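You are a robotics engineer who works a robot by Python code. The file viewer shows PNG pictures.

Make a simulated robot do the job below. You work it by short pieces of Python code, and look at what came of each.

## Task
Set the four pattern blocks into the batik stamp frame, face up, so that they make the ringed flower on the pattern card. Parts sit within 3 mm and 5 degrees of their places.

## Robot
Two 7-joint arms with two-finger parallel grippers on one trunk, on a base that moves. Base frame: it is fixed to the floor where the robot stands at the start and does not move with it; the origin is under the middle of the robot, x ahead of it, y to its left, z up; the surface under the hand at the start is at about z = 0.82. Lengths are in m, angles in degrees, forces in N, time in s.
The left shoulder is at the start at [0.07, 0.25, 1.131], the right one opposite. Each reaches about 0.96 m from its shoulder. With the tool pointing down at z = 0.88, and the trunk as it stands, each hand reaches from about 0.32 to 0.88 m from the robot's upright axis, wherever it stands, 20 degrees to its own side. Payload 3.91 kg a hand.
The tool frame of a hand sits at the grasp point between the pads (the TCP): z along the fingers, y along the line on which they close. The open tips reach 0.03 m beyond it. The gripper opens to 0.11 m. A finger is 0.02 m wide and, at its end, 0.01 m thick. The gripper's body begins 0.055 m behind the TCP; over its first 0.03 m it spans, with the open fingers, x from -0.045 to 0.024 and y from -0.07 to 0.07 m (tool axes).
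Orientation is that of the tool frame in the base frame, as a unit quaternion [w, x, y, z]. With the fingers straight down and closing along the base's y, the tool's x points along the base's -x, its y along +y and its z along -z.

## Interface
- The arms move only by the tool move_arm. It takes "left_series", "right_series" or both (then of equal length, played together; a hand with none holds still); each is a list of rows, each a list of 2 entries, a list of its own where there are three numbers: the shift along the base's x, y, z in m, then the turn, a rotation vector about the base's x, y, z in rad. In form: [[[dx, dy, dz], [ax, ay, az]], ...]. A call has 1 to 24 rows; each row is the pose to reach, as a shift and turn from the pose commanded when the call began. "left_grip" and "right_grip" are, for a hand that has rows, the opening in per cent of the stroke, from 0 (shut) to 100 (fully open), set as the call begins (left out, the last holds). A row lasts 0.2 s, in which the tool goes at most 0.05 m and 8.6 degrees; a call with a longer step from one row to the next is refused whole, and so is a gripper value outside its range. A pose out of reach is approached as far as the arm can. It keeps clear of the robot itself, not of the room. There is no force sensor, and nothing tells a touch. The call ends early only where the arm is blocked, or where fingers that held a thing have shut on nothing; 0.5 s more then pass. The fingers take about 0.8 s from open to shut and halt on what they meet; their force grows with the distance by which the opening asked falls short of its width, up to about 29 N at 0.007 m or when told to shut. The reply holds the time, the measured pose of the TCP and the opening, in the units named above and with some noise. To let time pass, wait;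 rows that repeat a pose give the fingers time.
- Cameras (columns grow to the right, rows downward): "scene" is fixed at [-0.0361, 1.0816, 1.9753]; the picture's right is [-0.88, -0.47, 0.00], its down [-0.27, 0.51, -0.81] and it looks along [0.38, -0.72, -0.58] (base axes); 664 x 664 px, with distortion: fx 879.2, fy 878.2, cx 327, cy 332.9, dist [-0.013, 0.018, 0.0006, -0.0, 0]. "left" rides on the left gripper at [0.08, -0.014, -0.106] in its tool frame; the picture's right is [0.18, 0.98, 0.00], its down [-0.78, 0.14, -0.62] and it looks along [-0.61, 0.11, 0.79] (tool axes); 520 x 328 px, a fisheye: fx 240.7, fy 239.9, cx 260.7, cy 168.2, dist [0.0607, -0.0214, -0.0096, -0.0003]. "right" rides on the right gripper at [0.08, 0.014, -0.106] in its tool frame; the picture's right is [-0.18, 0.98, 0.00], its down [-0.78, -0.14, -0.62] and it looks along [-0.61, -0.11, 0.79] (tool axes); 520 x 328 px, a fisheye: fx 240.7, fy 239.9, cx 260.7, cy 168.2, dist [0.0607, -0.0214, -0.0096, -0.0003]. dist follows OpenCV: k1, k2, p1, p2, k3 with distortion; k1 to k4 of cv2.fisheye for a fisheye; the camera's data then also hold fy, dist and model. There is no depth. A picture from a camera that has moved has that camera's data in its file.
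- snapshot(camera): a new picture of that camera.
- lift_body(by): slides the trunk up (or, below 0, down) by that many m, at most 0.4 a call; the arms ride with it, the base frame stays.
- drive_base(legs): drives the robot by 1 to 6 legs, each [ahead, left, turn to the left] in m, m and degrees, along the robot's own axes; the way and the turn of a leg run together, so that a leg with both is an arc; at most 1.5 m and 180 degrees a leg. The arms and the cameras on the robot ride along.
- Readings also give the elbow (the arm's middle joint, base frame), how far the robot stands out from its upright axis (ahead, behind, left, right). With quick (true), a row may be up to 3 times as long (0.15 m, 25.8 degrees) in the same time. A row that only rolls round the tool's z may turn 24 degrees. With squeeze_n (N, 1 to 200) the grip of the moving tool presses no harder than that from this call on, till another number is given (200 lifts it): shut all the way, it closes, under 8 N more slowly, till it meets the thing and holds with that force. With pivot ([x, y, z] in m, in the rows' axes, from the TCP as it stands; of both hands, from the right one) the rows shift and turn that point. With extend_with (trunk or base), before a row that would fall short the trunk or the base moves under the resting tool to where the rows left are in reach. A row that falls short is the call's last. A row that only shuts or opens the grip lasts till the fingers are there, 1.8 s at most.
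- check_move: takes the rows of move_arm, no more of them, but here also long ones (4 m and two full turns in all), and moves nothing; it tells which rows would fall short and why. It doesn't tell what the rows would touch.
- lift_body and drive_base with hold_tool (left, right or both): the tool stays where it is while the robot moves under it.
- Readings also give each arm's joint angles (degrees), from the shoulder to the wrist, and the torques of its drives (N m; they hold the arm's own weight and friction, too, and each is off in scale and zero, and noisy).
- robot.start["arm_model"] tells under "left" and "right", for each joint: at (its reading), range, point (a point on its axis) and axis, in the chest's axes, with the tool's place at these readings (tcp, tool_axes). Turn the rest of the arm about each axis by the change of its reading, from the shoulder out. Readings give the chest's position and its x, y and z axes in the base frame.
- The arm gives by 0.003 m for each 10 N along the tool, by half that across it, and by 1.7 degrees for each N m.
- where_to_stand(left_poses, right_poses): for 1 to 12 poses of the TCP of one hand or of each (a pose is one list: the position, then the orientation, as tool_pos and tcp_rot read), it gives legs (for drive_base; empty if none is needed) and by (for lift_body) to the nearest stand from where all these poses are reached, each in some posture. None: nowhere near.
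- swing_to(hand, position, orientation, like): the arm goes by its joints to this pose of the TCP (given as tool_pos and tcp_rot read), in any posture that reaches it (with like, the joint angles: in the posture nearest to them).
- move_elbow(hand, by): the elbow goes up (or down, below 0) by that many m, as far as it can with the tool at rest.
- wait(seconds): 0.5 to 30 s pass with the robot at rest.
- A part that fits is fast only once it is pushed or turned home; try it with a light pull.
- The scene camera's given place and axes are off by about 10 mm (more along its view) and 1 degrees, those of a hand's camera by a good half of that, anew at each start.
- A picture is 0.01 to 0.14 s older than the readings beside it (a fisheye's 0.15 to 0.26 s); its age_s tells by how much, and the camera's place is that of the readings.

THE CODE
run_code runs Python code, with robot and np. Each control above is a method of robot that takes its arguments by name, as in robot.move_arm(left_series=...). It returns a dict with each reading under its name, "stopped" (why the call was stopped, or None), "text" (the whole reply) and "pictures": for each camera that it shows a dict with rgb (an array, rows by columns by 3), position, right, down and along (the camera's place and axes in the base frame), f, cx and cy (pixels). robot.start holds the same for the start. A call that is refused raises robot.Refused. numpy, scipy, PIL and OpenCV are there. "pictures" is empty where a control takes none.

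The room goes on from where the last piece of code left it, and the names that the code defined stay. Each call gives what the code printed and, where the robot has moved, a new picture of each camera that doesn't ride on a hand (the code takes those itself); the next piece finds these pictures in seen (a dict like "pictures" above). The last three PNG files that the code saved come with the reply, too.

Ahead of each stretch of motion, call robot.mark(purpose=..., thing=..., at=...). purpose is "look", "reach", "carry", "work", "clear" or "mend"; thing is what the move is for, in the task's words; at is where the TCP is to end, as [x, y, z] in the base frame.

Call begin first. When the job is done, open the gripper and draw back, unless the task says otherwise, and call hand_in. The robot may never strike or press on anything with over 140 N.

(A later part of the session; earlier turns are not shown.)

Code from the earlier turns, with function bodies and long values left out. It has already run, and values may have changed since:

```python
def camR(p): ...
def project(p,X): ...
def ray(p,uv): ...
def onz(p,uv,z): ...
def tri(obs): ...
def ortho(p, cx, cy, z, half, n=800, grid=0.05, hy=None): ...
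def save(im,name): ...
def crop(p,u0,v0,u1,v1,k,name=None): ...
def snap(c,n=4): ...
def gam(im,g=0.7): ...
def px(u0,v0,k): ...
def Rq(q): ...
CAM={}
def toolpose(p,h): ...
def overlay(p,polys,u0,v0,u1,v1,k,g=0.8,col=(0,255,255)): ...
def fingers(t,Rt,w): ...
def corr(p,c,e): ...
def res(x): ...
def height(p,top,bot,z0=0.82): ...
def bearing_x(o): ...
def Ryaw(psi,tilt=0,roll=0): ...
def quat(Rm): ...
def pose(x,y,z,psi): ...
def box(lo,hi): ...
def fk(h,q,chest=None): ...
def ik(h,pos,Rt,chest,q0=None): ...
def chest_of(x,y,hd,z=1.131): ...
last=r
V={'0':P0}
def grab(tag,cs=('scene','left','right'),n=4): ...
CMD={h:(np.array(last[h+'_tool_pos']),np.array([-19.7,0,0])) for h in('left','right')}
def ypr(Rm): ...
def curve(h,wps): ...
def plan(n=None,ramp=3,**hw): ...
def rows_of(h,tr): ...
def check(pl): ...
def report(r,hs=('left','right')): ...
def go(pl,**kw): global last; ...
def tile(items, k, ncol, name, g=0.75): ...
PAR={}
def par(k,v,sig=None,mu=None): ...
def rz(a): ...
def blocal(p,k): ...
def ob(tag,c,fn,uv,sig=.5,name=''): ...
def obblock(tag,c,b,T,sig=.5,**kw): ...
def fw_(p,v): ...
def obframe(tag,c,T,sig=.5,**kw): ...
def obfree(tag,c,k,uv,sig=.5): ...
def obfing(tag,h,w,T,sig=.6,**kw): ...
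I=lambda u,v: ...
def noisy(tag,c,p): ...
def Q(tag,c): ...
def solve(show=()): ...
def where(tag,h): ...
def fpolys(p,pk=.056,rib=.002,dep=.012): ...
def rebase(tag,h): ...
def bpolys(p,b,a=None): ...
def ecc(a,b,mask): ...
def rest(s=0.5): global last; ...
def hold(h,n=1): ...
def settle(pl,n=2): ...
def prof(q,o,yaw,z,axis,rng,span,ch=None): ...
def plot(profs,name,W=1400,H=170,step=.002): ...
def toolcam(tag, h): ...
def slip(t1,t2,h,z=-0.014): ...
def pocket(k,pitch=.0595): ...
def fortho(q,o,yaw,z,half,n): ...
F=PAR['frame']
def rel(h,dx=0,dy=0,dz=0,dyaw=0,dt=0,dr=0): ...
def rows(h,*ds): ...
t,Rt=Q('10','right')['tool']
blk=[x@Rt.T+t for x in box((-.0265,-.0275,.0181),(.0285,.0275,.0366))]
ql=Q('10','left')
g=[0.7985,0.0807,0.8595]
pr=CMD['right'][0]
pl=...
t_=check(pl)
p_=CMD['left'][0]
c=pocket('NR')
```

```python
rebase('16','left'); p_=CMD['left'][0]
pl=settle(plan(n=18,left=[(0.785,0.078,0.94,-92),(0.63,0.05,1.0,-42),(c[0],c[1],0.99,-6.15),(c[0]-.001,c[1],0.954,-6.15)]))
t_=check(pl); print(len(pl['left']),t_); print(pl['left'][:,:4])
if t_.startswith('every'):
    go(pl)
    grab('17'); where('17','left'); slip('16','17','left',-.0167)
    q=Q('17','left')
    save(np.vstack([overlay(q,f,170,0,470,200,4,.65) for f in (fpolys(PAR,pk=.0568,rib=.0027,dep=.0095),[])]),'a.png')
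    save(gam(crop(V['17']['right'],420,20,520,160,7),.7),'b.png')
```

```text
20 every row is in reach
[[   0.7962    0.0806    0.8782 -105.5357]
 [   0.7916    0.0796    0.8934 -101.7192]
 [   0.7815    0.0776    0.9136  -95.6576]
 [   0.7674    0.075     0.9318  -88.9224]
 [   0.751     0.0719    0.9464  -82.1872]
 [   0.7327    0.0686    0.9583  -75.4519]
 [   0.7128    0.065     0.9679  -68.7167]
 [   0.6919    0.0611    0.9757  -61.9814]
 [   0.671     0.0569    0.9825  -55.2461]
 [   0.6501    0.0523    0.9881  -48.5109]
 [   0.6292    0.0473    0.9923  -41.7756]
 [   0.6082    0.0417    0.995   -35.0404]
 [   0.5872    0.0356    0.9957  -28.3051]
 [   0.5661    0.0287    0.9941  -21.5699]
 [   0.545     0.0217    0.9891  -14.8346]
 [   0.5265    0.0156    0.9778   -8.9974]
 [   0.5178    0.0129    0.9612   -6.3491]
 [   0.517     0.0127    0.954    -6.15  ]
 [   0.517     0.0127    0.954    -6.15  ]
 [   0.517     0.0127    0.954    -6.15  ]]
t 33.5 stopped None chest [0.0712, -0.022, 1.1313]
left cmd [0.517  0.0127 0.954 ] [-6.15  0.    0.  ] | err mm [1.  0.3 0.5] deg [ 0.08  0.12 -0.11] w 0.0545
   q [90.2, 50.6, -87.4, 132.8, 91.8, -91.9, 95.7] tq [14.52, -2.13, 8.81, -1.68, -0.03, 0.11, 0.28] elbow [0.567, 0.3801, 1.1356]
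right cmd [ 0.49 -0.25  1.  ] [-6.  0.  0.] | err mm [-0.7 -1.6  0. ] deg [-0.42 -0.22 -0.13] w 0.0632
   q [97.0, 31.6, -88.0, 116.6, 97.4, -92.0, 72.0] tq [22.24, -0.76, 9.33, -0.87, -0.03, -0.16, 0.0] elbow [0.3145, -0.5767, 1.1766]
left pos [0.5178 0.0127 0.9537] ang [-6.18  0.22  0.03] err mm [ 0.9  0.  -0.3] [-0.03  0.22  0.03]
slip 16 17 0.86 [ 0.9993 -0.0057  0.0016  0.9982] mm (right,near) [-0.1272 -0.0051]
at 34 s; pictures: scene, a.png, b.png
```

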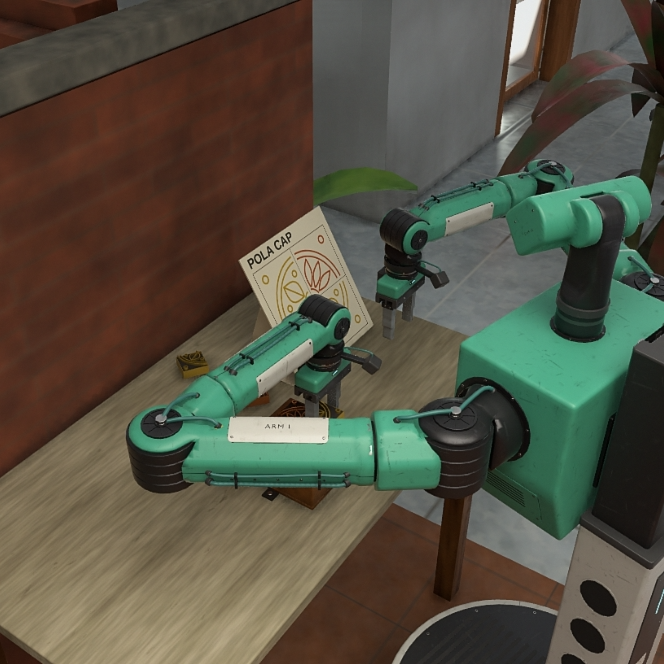

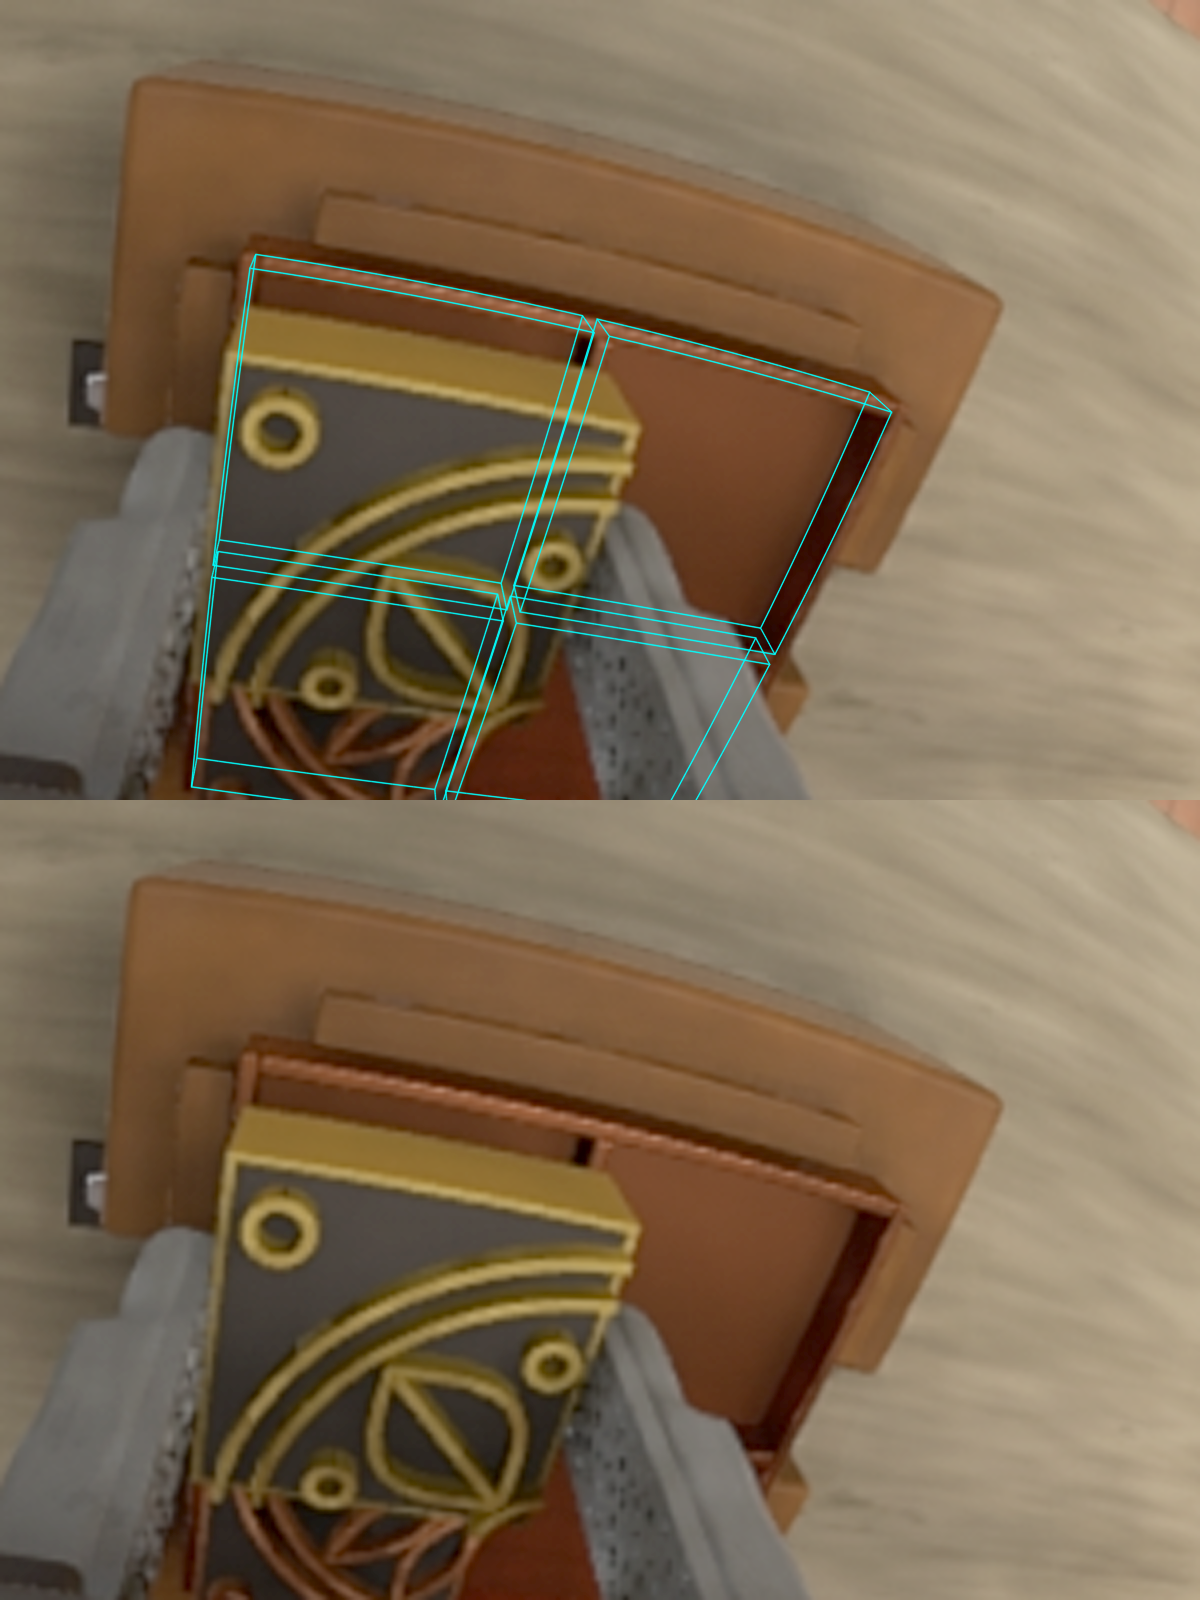

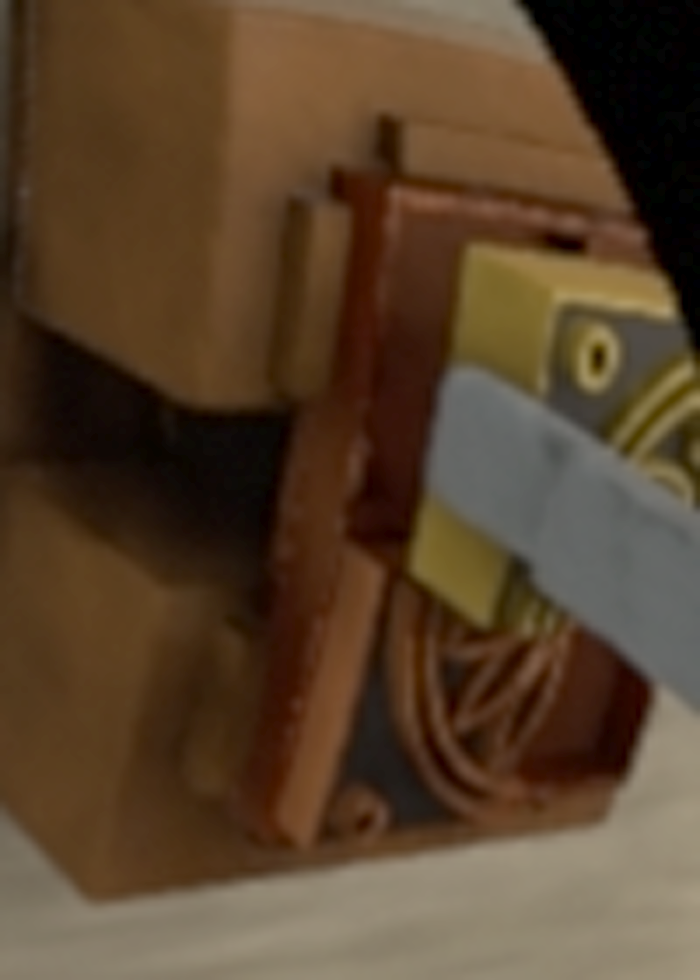

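```python
def m_nr(tag):
    q=Q(tag,'left'); zb=q['tool'][0][2]-.0393; print(zb)
    plot([('rim x right',prof(q,c,F[2],F[3],0,(-.04,.04),(-.024,0))),('rim x NL col',prof(q,c,F[2],F[3],0,(-.04,.04),(.06,.08))),
    ('blk bottom x',prof(q,c,F[2],zb,0,(-.04,.04),(-.022,.022))),('blk top x r',prof(q,c,F[2],zb+.0185,0,(-.04,.04),(-.014,-.008))),('blk top x l',prof(q,c,F[2],zb+.0185,0,(-.04,.04),(.012,.022))),
    ('rim y',prof(q,c,F[2],F[3],1,(-.04,.04),(-.028,-.025))),('rim y NL',prof(q,pocket('NL'),F[2],F[3],1,(-.04,.04),(-.027,-.02))),
    ('blk top y',prof(q,c,F[2],zb+.0185,1,(-.04,.04),(-.0245,-.0225)))],'a.png',H=140)
m_nr('17')
```

```text
0.9144071011894056
at 34 s; pictures: a.png
```

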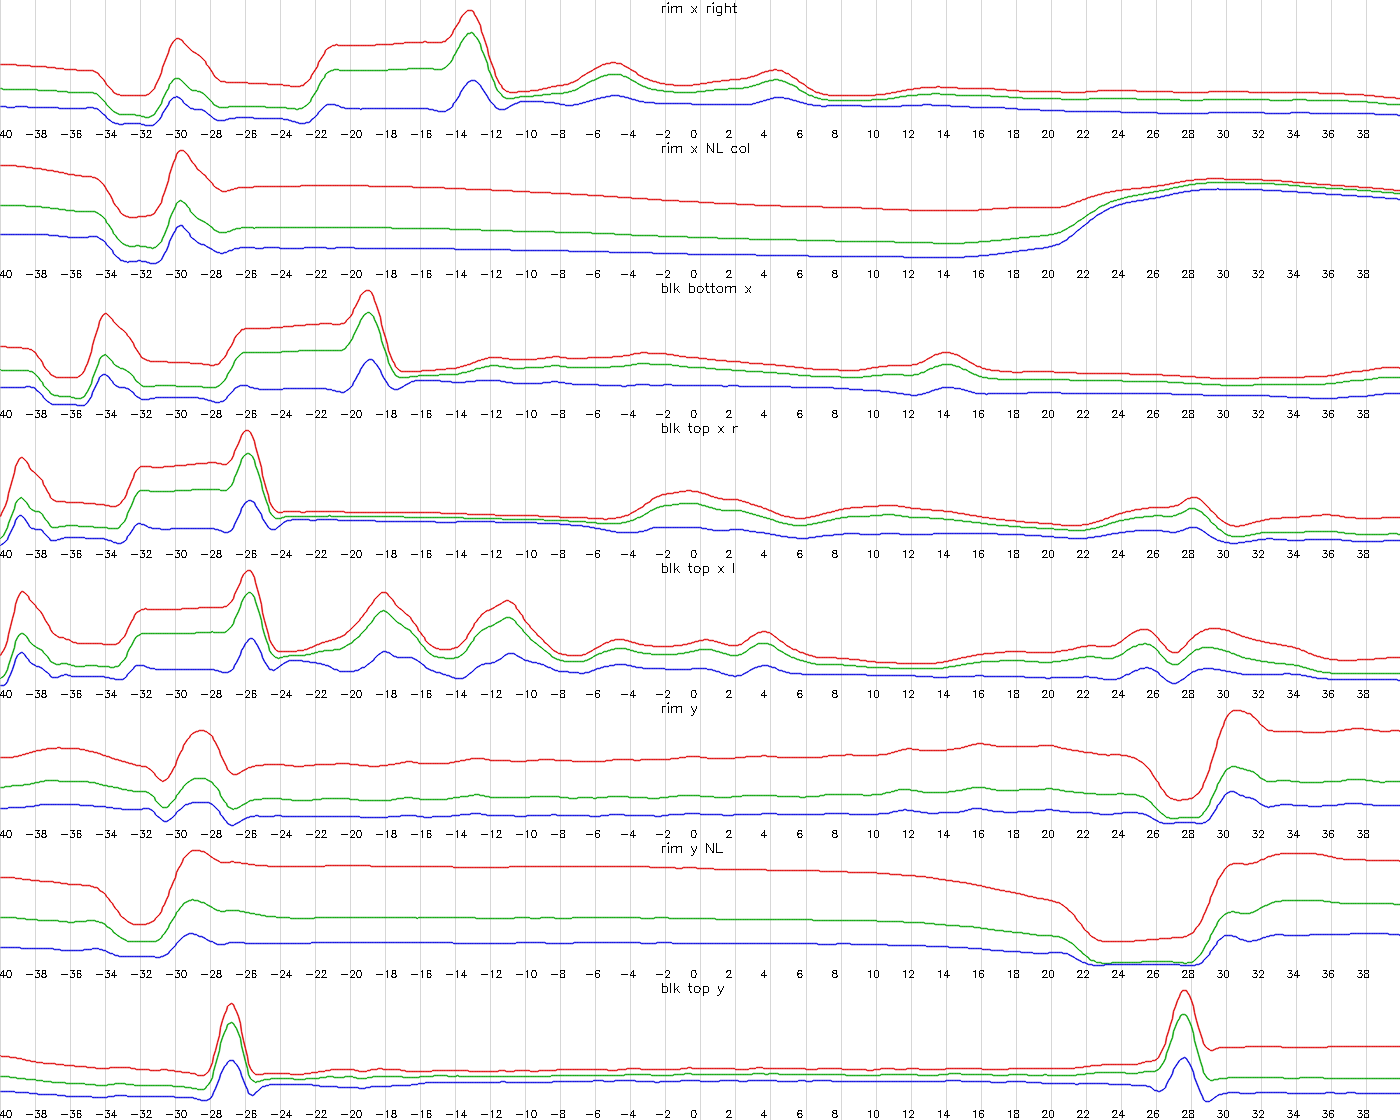

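```python
go(settle(plan(n=4,ramp=2,left=[rel('left',-.4,.6,-13.3)])))
grab('18',['right','left']); where('18','left'); m_nr('18')
tile([(V['18']['left'],210,55,130),(V['18']['right'],400,20,130)],6,2,'b.png',.7)
```

```text
t 34.9 stopped None chest [0.0713, -0.0219, 1.1313]
left cmd [0.5166 0.0133 0.9407] [-6.15  0.    0.  ] | err mm [ 1.3 -1.2  0.9] deg [ 0.08  0.12 -0.11] w 0.0545
   q [88.7, 50.8, -88.2, 133.0, 89.8, -91.1, 95.7] tq [14.26, -1.78, 9.15, -1.41, -0.1, 0.08, 0.24] elbow [0.5696, 0.3821, 1.1259]
right cmd [ 0.49 -0.25  1.  ] [-6.  0.  0.] | err mm [-0.7 -1.6  0. ] deg [-0.42 -0.22 -0.13] w 0.0632
   q [97.0, 31.6, -88.0, 116.6, 97.4, -92.0, 72.0] tq [22.38, -0.83, 9.09, -0.71, -0.03, -0.17, -0.03] elbow [0.3145, -0.5767, 1.1766]
left pos [0.5173 0.0135 0.9405] ang [-6.15  0.19  0.1 ] err mm [ 0.6  0.2 -0.2] [-0.    0.19  0.1 ]
0.9012269594690933
at 35 s; pictures: scene, a.png, b.png
```

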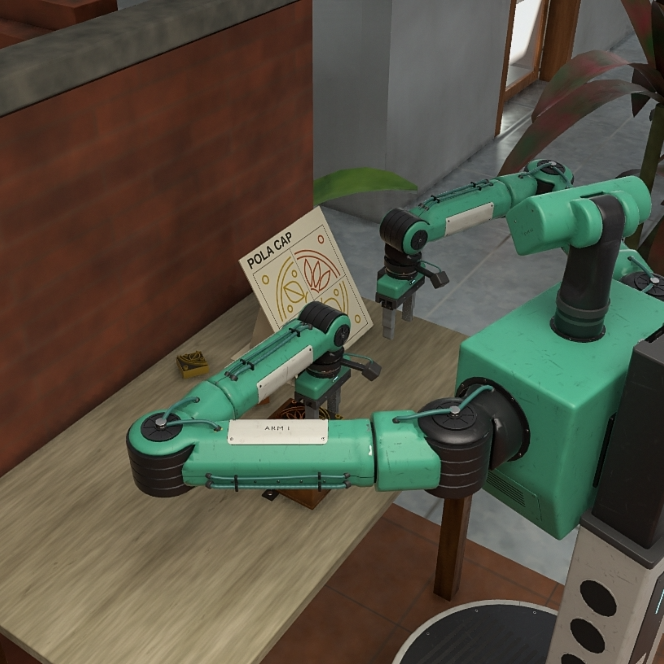

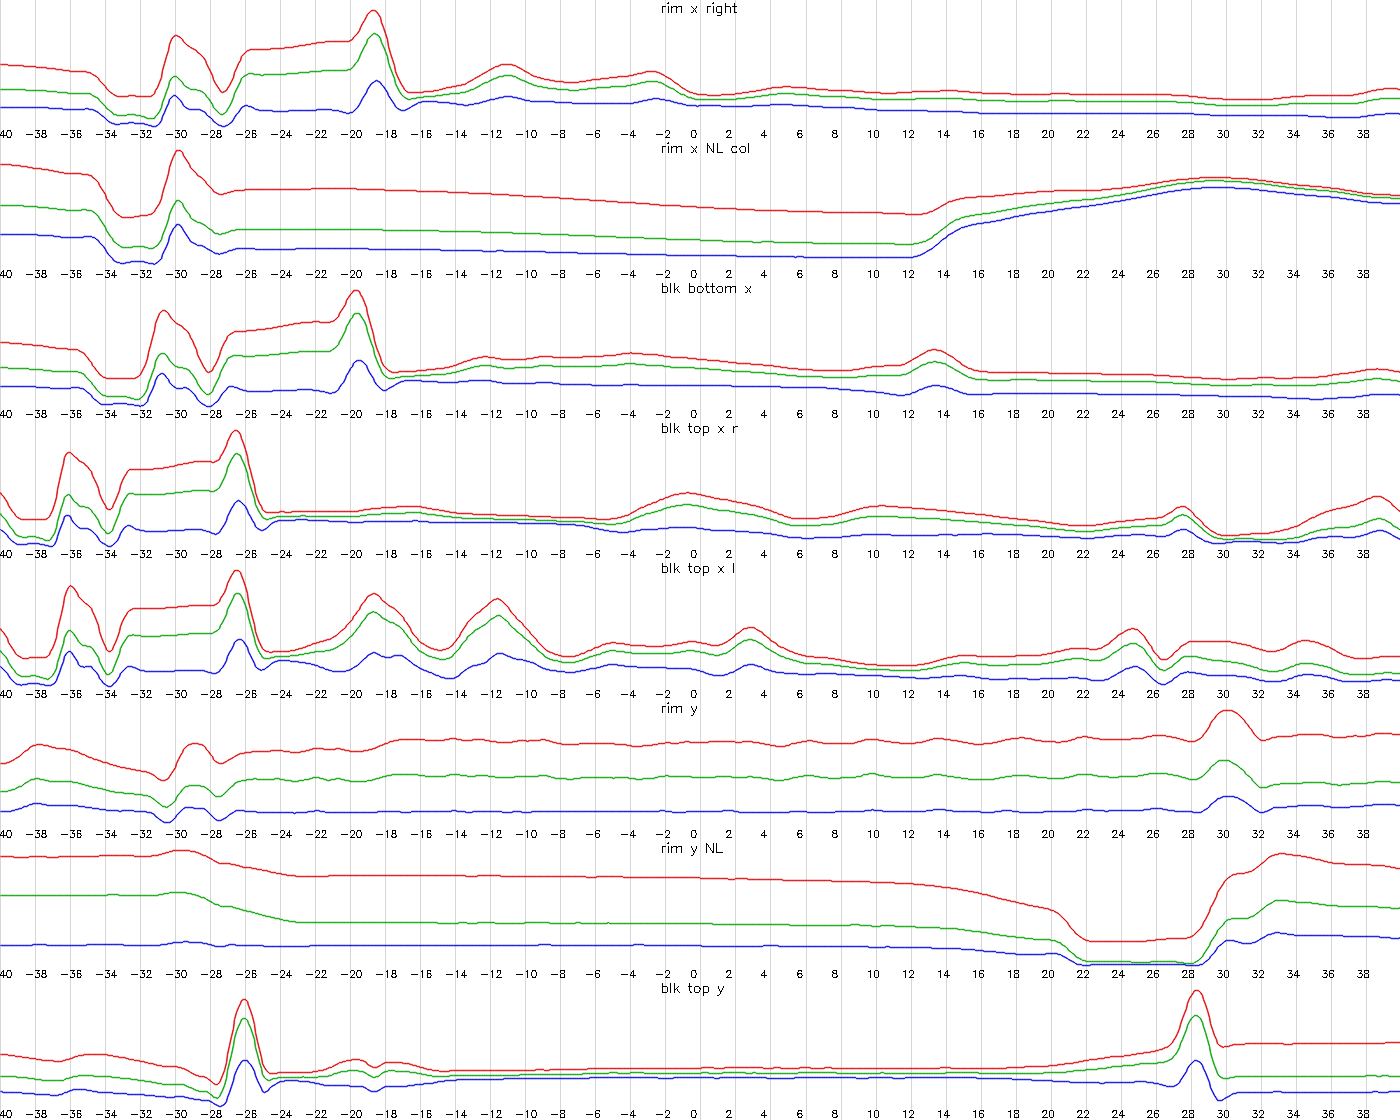

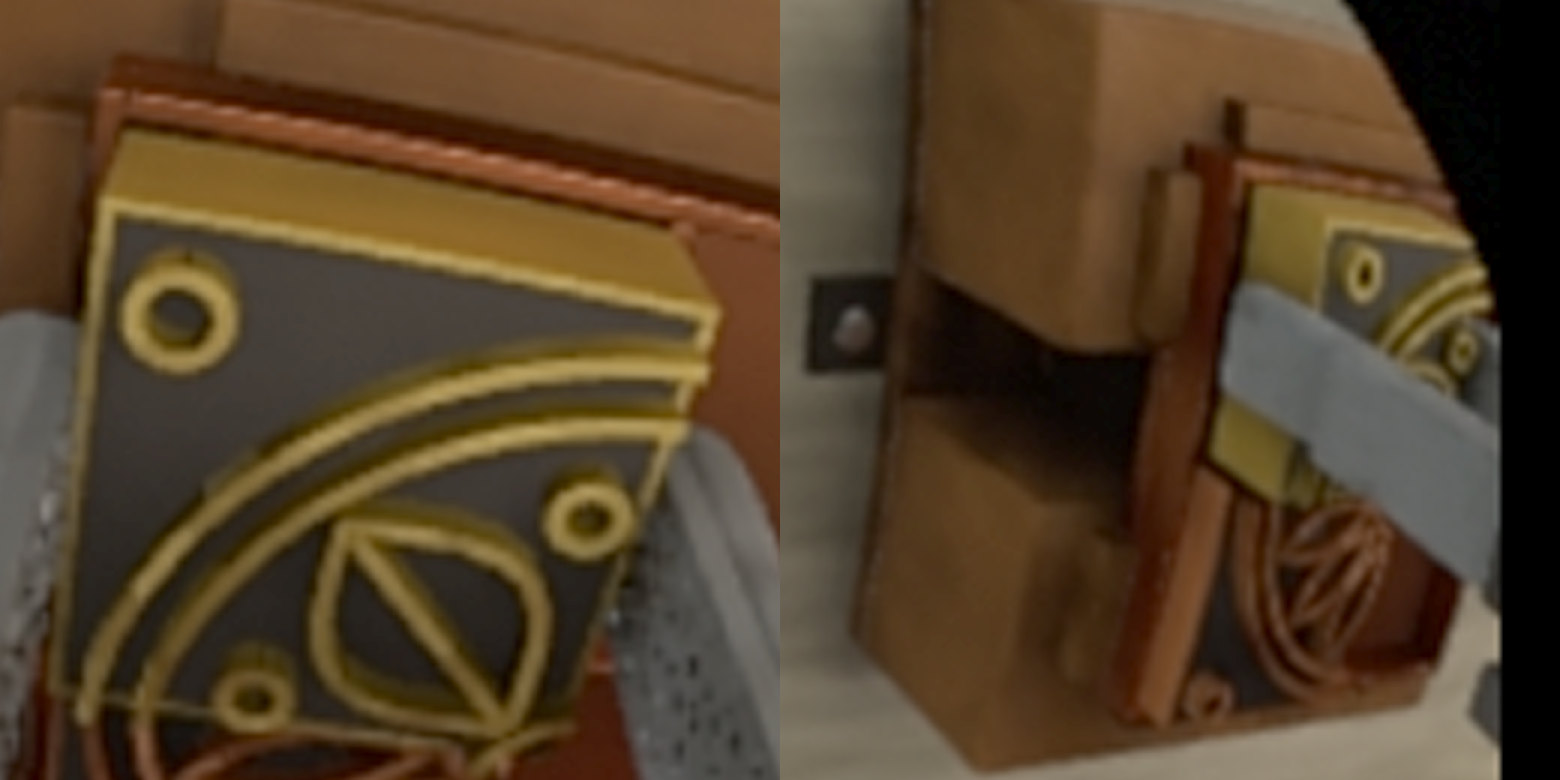

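```python
go(settle(rows('left',(0,-.3,-.7),(0,-.3,-2),(0,-.3,-4),(0,-.3,-6.5),(0,-.3,-9),(0,-.3,-10.5))))
grab('19',['right','left']); where('19','left'); slip('18','19','left',-.0167)
tile([(V['19']['left'],210,55,130),(V['19']['right'],400,20,130)],6,2,'b.png',.7)
```

```text
t 36.6 stopped None chest [0.0711, -0.022, 1.1314]
left cmd [0.5166 0.013  0.9302] [-6.15  0.    0.  ] | err mm [-0.1 -0.2  2. ] deg [-0.04 -0.01  0.23] w 0.0545
   q [87.7, 50.8, -88.8, 133.0, 88.3, -90.4, 95.6] tq [13.87, -1.44, 7.41, -0.66, 0.15, -0.18, 0.28] elbow [0.569, 0.3789, 1.1193]
right cmd [ 0.49 -0.25  1.  ] [-6.  0.  0.] | err mm [-0.8 -1.7 -0.1] deg [-0.42 -0.22 -0.13] w 0.0632
   q [97.0, 31.6, -88.0, 116.6, 97.4, -92.0, 72.0] tq [22.04, -0.59, 10.01, -0.86, 0.0, -0.06, -0.13] elbow [0.3145, -0.5767, 1.1766]
left pos [0.5172 0.0126 0.9325] ang [-6.14  0.08  0.17] err mm [ 0.6 -0.5  2.3] [0.01 0.08 0.17]
slip 18 19 0.998 [0.9998 0.0004 0.0002 1.0002] mm (right,near) [ 0.0044 -0.0056]
at 37 s; pictures: scene, b.png
```

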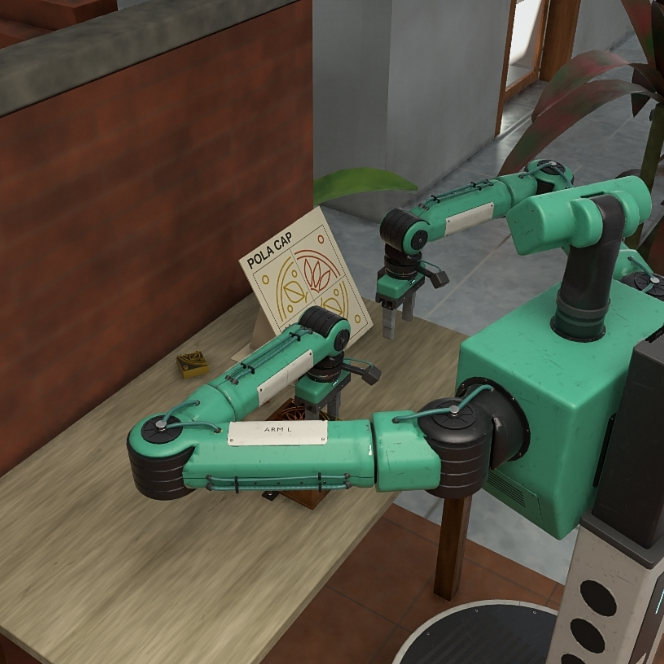

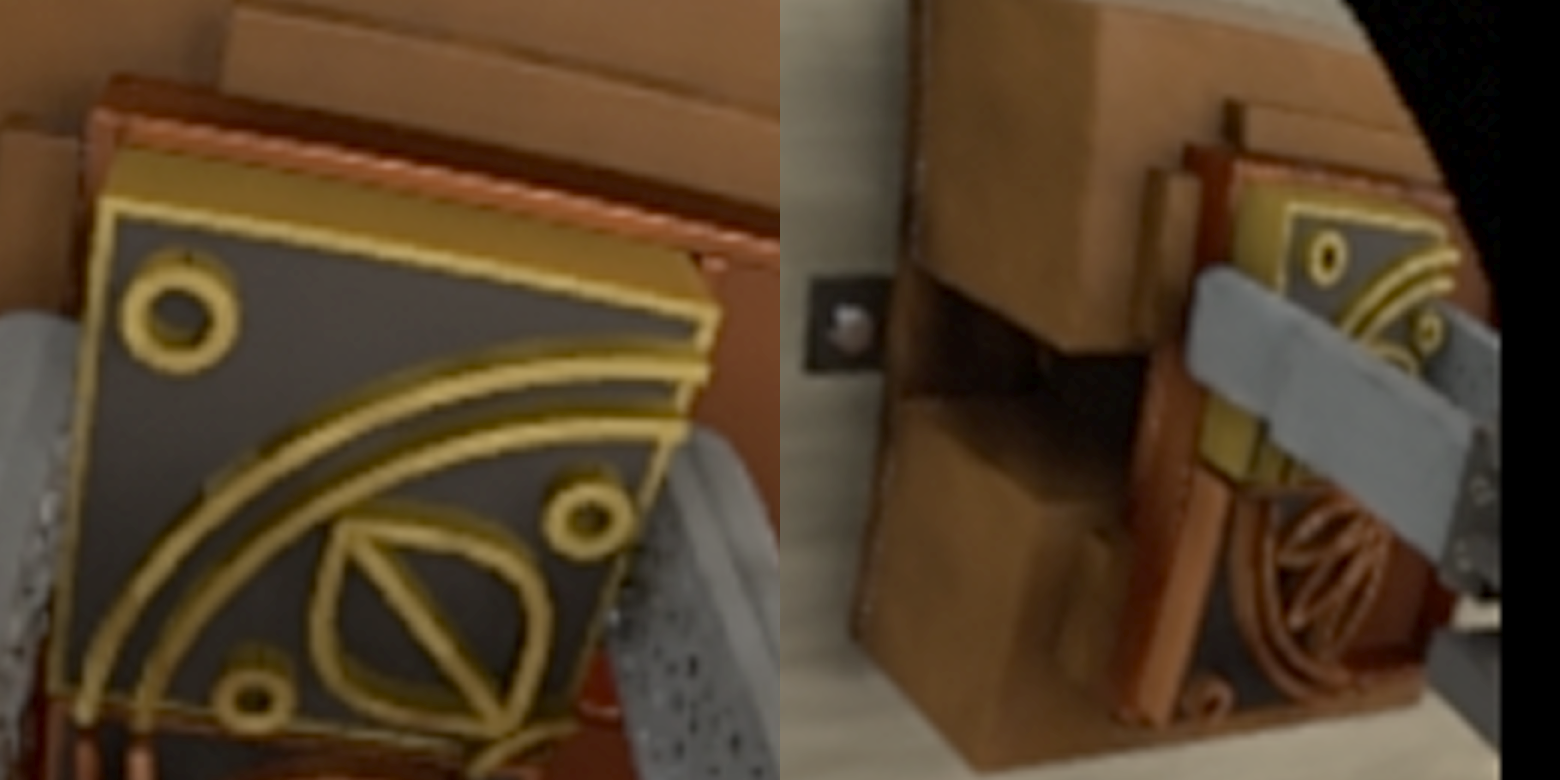

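```python
robot.mark(purpose='clear',thing='yellow pattern block',at=[float(c[0]),float(c[1]),0.98])
go(rows('left',(0,0,1.5),(0,0,2),(0,0,2)),left_grip=58)
grab('20',['right','left']); where('20','left'); slip('19','20','left',-.0167)
tile([(V['20']['left'],210,55,130),(V['20']['right'],400,20,130)],6,2,'b.png',.7)
ims=[]
for tg in('17','19'):
    t,Rt=Q(tg,'left')['tool']; blk=[x@Rt.T+t for x in box((-.0285,-.0275,.0208),(.0265,.0275,.0393))]
    fb=[x@Rt.T+t for x in box((-.01,-.0373,0),(.01,-.0273,.03))]
    ims.append(overlay(Q(tg,'right'),blk+fb+fpolys(PAR,.0568,.0027,0.0001),450,35,520,150,9,.6))
save(np.hstack(ims),'a.png')
```

```text
t 37.3 stopped None chest [0.0712, -0.0219, 1.1313]
left cmd [0.5166 0.013  0.9322] [-6.15  0.    0.  ] | err mm [-0.4 -0.1  0.1] deg [-0.04  0.1   0.23] w 0.0635
   q [87.7, 50.8, -88.8, 133.1, 88.4, -90.4, 95.7] tq [14.51, -1.73, 8.89, -1.71, 0.0, 0.07, 0.35] elbow [0.569, 0.3789, 1.1193]
right cmd [ 0.49 -0.25  1.  ] [-6.  0.  0.] | err mm [-0.7 -1.5  0. ] deg [-0.42 -0.11 -0.12] w 0.0632
   q [97.0, 31.6, -88.0, 116.6, 97.4, -92.0, 72.0] tq [23.11, 0.0, 9.17, -0.71, 0.1, -0.11, -0.03] elbow [0.3127, -0.5791, 1.1725]
left pos [0.5169 0.0127 0.9326] ang [-6.14  0.16  0.17] err mm [ 0.3 -0.3  0.4] [0.01 0.16 0.17]
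slip 19 20 0.965 [0.9732 0.0011 0.0034 0.9734] mm (right,near) [0.5966 1.6639]
at 37 s; pictures: scene, b.png, a.png
```

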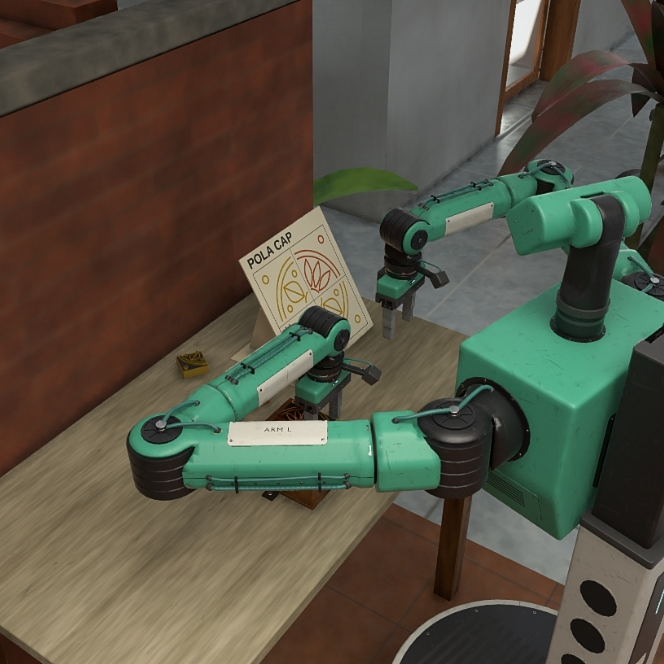

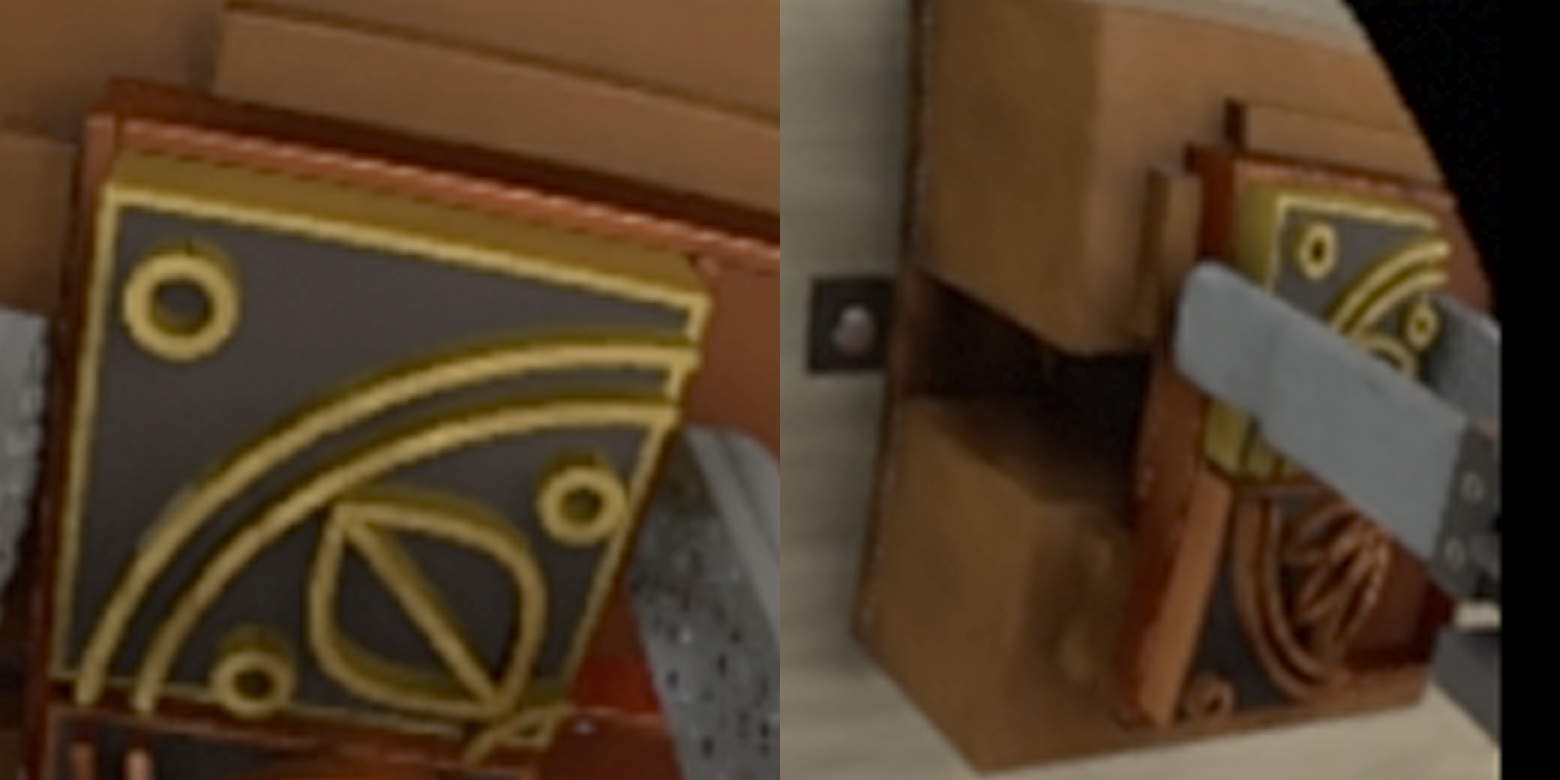

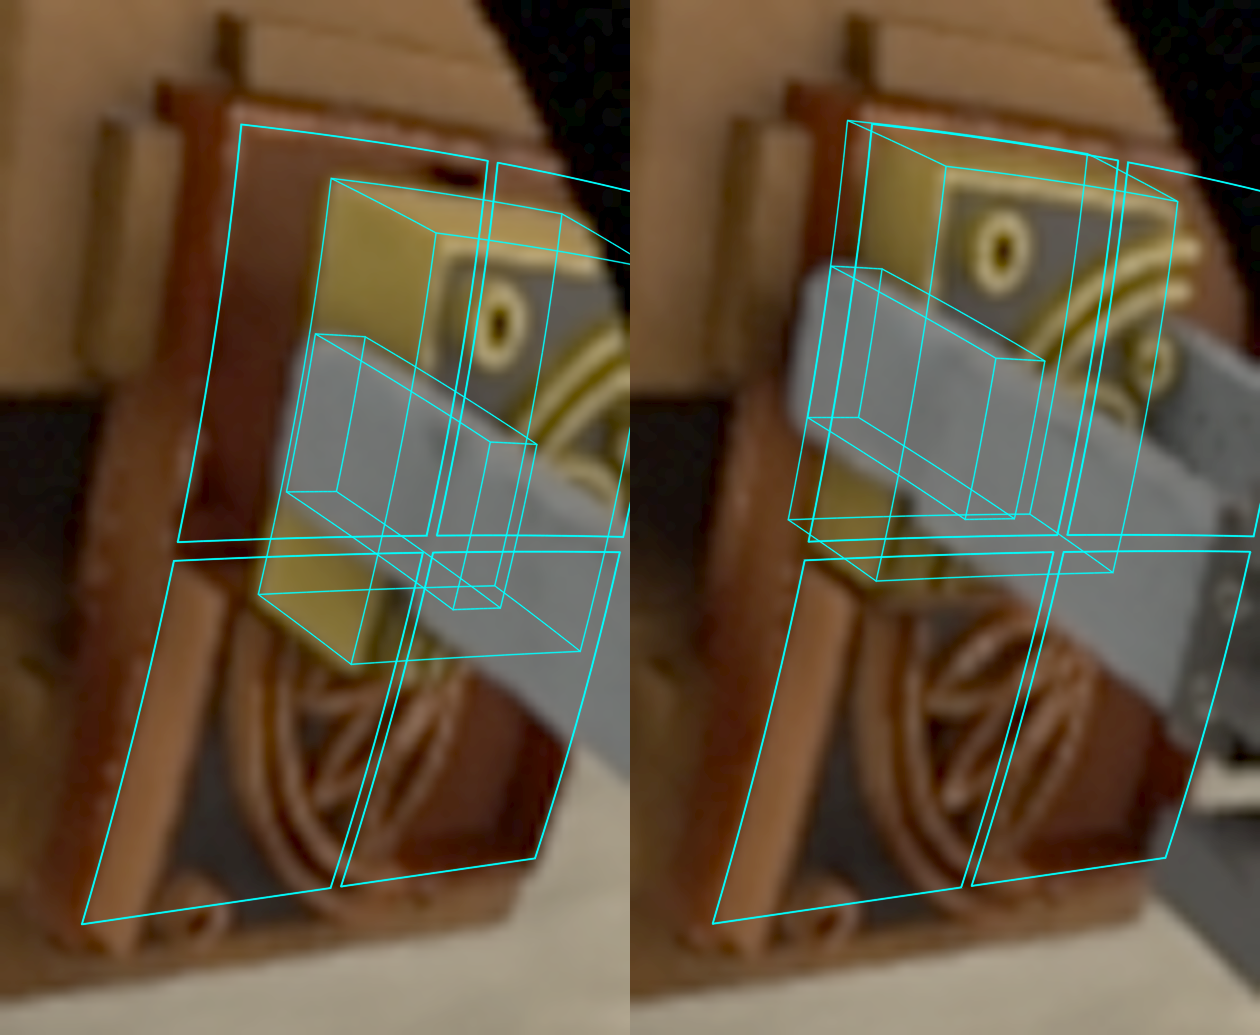

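```python
cBL,cBR=PAR['cBL'],PAR['cBR']; cTL=np.array([0.799,-0.1615,1.084])
uu,vv=np.meshgrid(np.r_[np.linspace(0,.3,30),np.linspace(.32,1,20)],np.linspace(0,1,120))
CARD=cBL+uu.reshape(-1,1)*(cBR-cBL)+vv.reshape(-1,1)*(cTL-cBL)
def dbox(X,lo,hi): return np.linalg.norm(np.maximum(0,np.maximum(np.array(lo)-X,X-np.array(hi))),axis=1).min()
def clear(tr,X=None):
    X=CARD if X is None else X; out=[]
    for w in tr:
        Y=(X-w[:3])@Ryaw(*w[3:])
        out.append([dbox(Y,(-.045,-.07,-.105),(.024,.07,-.055)),dbox(Y,(-.024,-.066,-.105),(.024,.066,-.055)),dbox(Y,(-.045,-.03,-.11),(0,.03,-.06)),dbox(Y,(.05,-.04,-.14),(.11,.01,-.085)),np.linalg.norm(Y-[0,0,-.19],axis=1).min()-.062,dbox(Y,(-.028,-.052,-.055),(.028,.052,.04))])
    return np.round(np.array(out)*1000)
rebase('20','left'); p_=CMD['left'][0]
g=[float(PAR['R1'][0]),float(PAR['R1'][1]),0.8595]; ps=np.degrees(PAR['R1'][2])+180; print(g,ps)
pl=settle(plan(n=14,left=[(p_[0],p_[1],0.99,-6),(0.62,-0.01,0.995,22),(g[0],g[1]+.012,0.97,ps),(g[0],g[1]+.004,0.895,ps)]))
print(check(pl)); print(np.c_[pl['left'][:,:4],clear(pl['left'])]); print(clear(np.array([[*g,ps,0,0]])))
save(overlay(Q('14','scene'),[np.array([cBR,cBL,cTL,cTL+cBR-cBL,cBR])],170,190,400,420,4),'a.png')
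```

```text
[0.7297793526159857, -0.08337015622705155, 0.8595] 44.147650366748906
every row is in reach
[[  0.5169   0.0127   0.9399  -6.0726 193.     212.     214.     295.     256.     174.    ]
 [  0.5199   0.012    0.9577  -5.2189 198.     216.     219.     300.     261.     179.    ]
 [  0.5346   0.0088   0.9812  -1.1526 193.     211.     217.     294.     259.     175.    ]
 [  0.5563   0.004    0.991    4.7377 176.     193.     205.     274.     245.     160.    ]
 [  0.5782  -0.001    0.9928  10.6281 157.     172.     190.     250.     227.     144.    ]
 [  0.6012  -0.0077   0.9926  16.5185 138.     151.     175.     223.     207.     127.    ]
 [  0.6257  -0.0168   0.9908  22.4089 119.     127.     158.     193.     184.     110.    ]
 [  0.652   -0.0287   0.9871  28.2993  99.     103.     139.     160.     157.      89.    ]
 [  0.6796  -0.0433   0.9813  34.0184  74.      77.     113.     124.     127.      60.    ]
 [  0.7044  -0.058    0.9681  39.0291  43.      47.      86.      88.      97.      39.    ]
 [  0.7214  -0.0697   0.944   42.4586  20.      23.      67.      55.      68.      30.    ]
 [  0.7283  -0.0761   0.9181  43.8442  15.      18.      60.      34.      50.      25.    ]
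 [  0.7297  -0.0786   0.9013  44.127   14.      16.      57.      24.      42.      26.    ]
 [  0.7298  -0.0794   0.895   44.1477  14.      16.      57.      21.      39.      28.    ]
 [  0.7298  -0.0794   0.895   44.1477  14.      16.      57.      21.      39.      28.    ]
 [  0.7298  -0.0794   0.895   44.1477  14.      16.      57.      21.      39.      28.    ]]
[[24. 24. 54.  5. 25. 38.]]
at 37 s; pictures: scene, a.png
```

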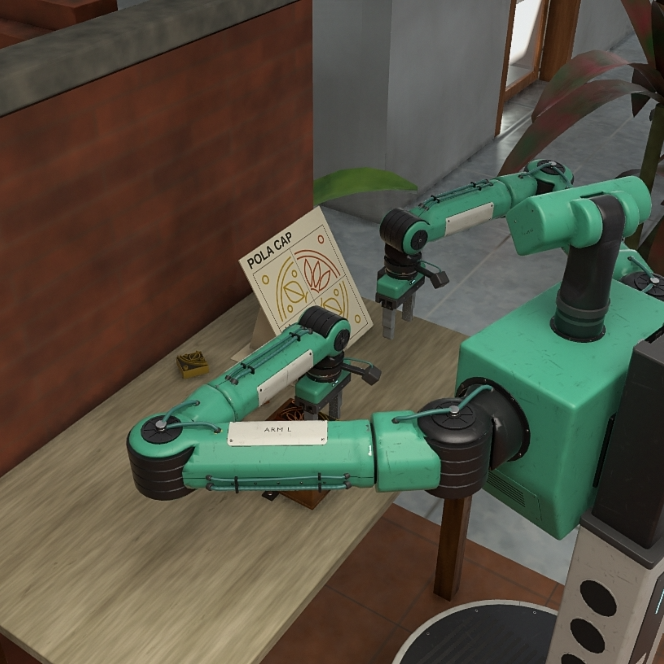

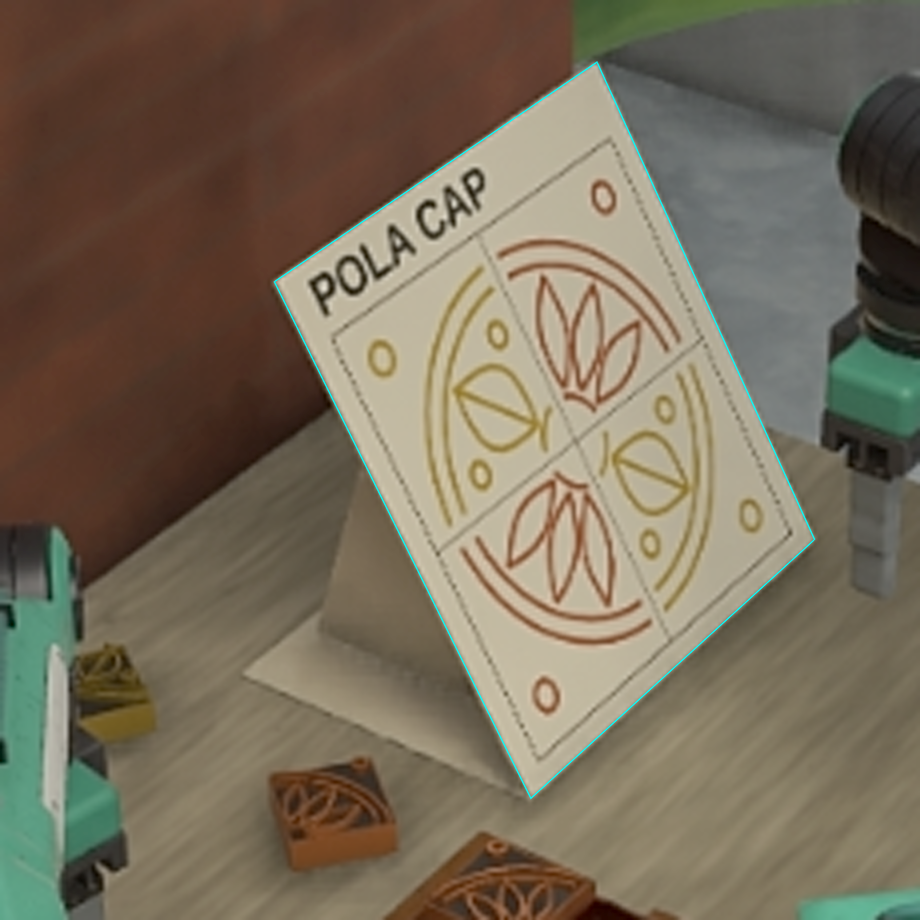

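```python
c0,Rc0=CAM['left']; lo,hi=(-.014,-.014,-.028),(.014,.014,0.0)
ims=[]
for tg in('0','1','17'):
    t,Rt=Q(tg,'left')['tool']; pl_=[(b@Rc0+c0)@Rt.T+t for b in box(lo,hi)]+[b@Rt.T+t for b in box((-.024,-.066,-.105),(.024,.066,-.055))]
    u,v=np.round(project(Q(tg,'scene'),t+Rt@c0)).astype(int)
    ims.append(overlay(Q(tg,'scene'),pl_,u-50,v-40,u+25,v+50,6,.6))
save(np.hstack(ims),'a.png')
def camclear(w):
    Y=((CARD-w[:3])@Ryaw(*w[3:])-c0)@Rc0.T; return dbox(Y,lo,hi)
print(camclear(np.array([*g,ps,0,0])))
```

```text
0.03249082426116595
at 37 s; pictures: a.png
```

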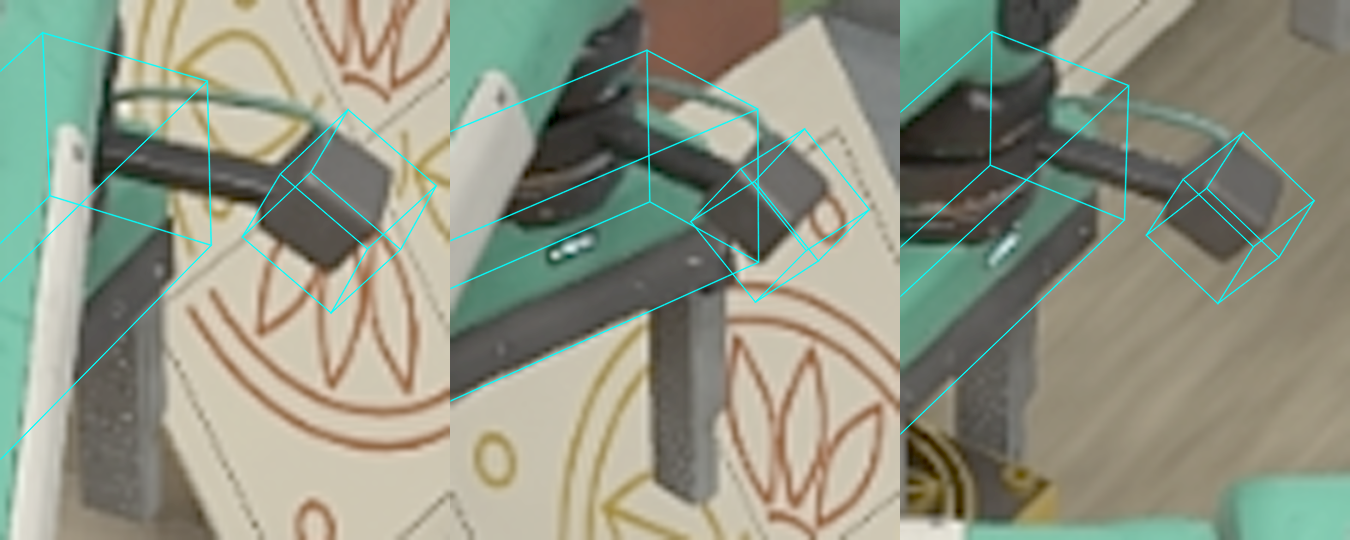

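```python
robot.mark(purpose='reach',thing='second red pattern block',at=g)
go(pl,left_grip=65)
grab('21'); where('21','left')
q=Q('21','left')
save(overlay(q,bpolys(PAR,'R1')+[np.array([cBR,cBL,cTL])]+fingers(*q['tool'],last['left_grip_width']),0,0,400,300,3,.7),'a.png')
save(gam(ortho(q,g[0],g[1],0.8389,0.05,600,0.01)),'b.png')
save(gam(crop(V['21']['scene'],170,190,400,500,4),.7),'c.png')
```

```text
t 40.6 stopped None chest [0.0716, -0.0232, 1.1231]
left cmd [ 0.7298 -0.0794  0.895 ] [44.1477  0.      0.    ] | err mm [-0.3 -0.  -0.3] deg [ 0.26  0.23 -0.34] w 0.0715
   q [87.9, 34.2, -92.3, 89.0, 88.5, -86.5, 118.8] tq [21.13, -0.9, 10.56, -0.48, -0.13, 0.15, 0.26] elbow [0.6102, 0.2702, 1.1081]
right cmd [ 0.49 -0.25  1.  ] [-6.  0.  0.] | err mm [-0.8 -1.8  0. ] deg [-0.42 -0.22 -0.13] w 0.0632
   q [97.6, 31.5, -87.6, 116.5, 98.2, -92.5, 72.1] tq [21.84, -0.74, 9.11, -0.47, -0.06, -0.17, -0.05] elbow [0.3084, -0.5803, 1.1702]
left pos [ 0.7303 -0.0787  0.8943] ang [44.44  0.42 -0.38] err mm [ 0.5  0.7 -0.7] [ 0.29  0.42 -0.38]
at 41 s; pictures: scene, a.png, b.png, c.png
```

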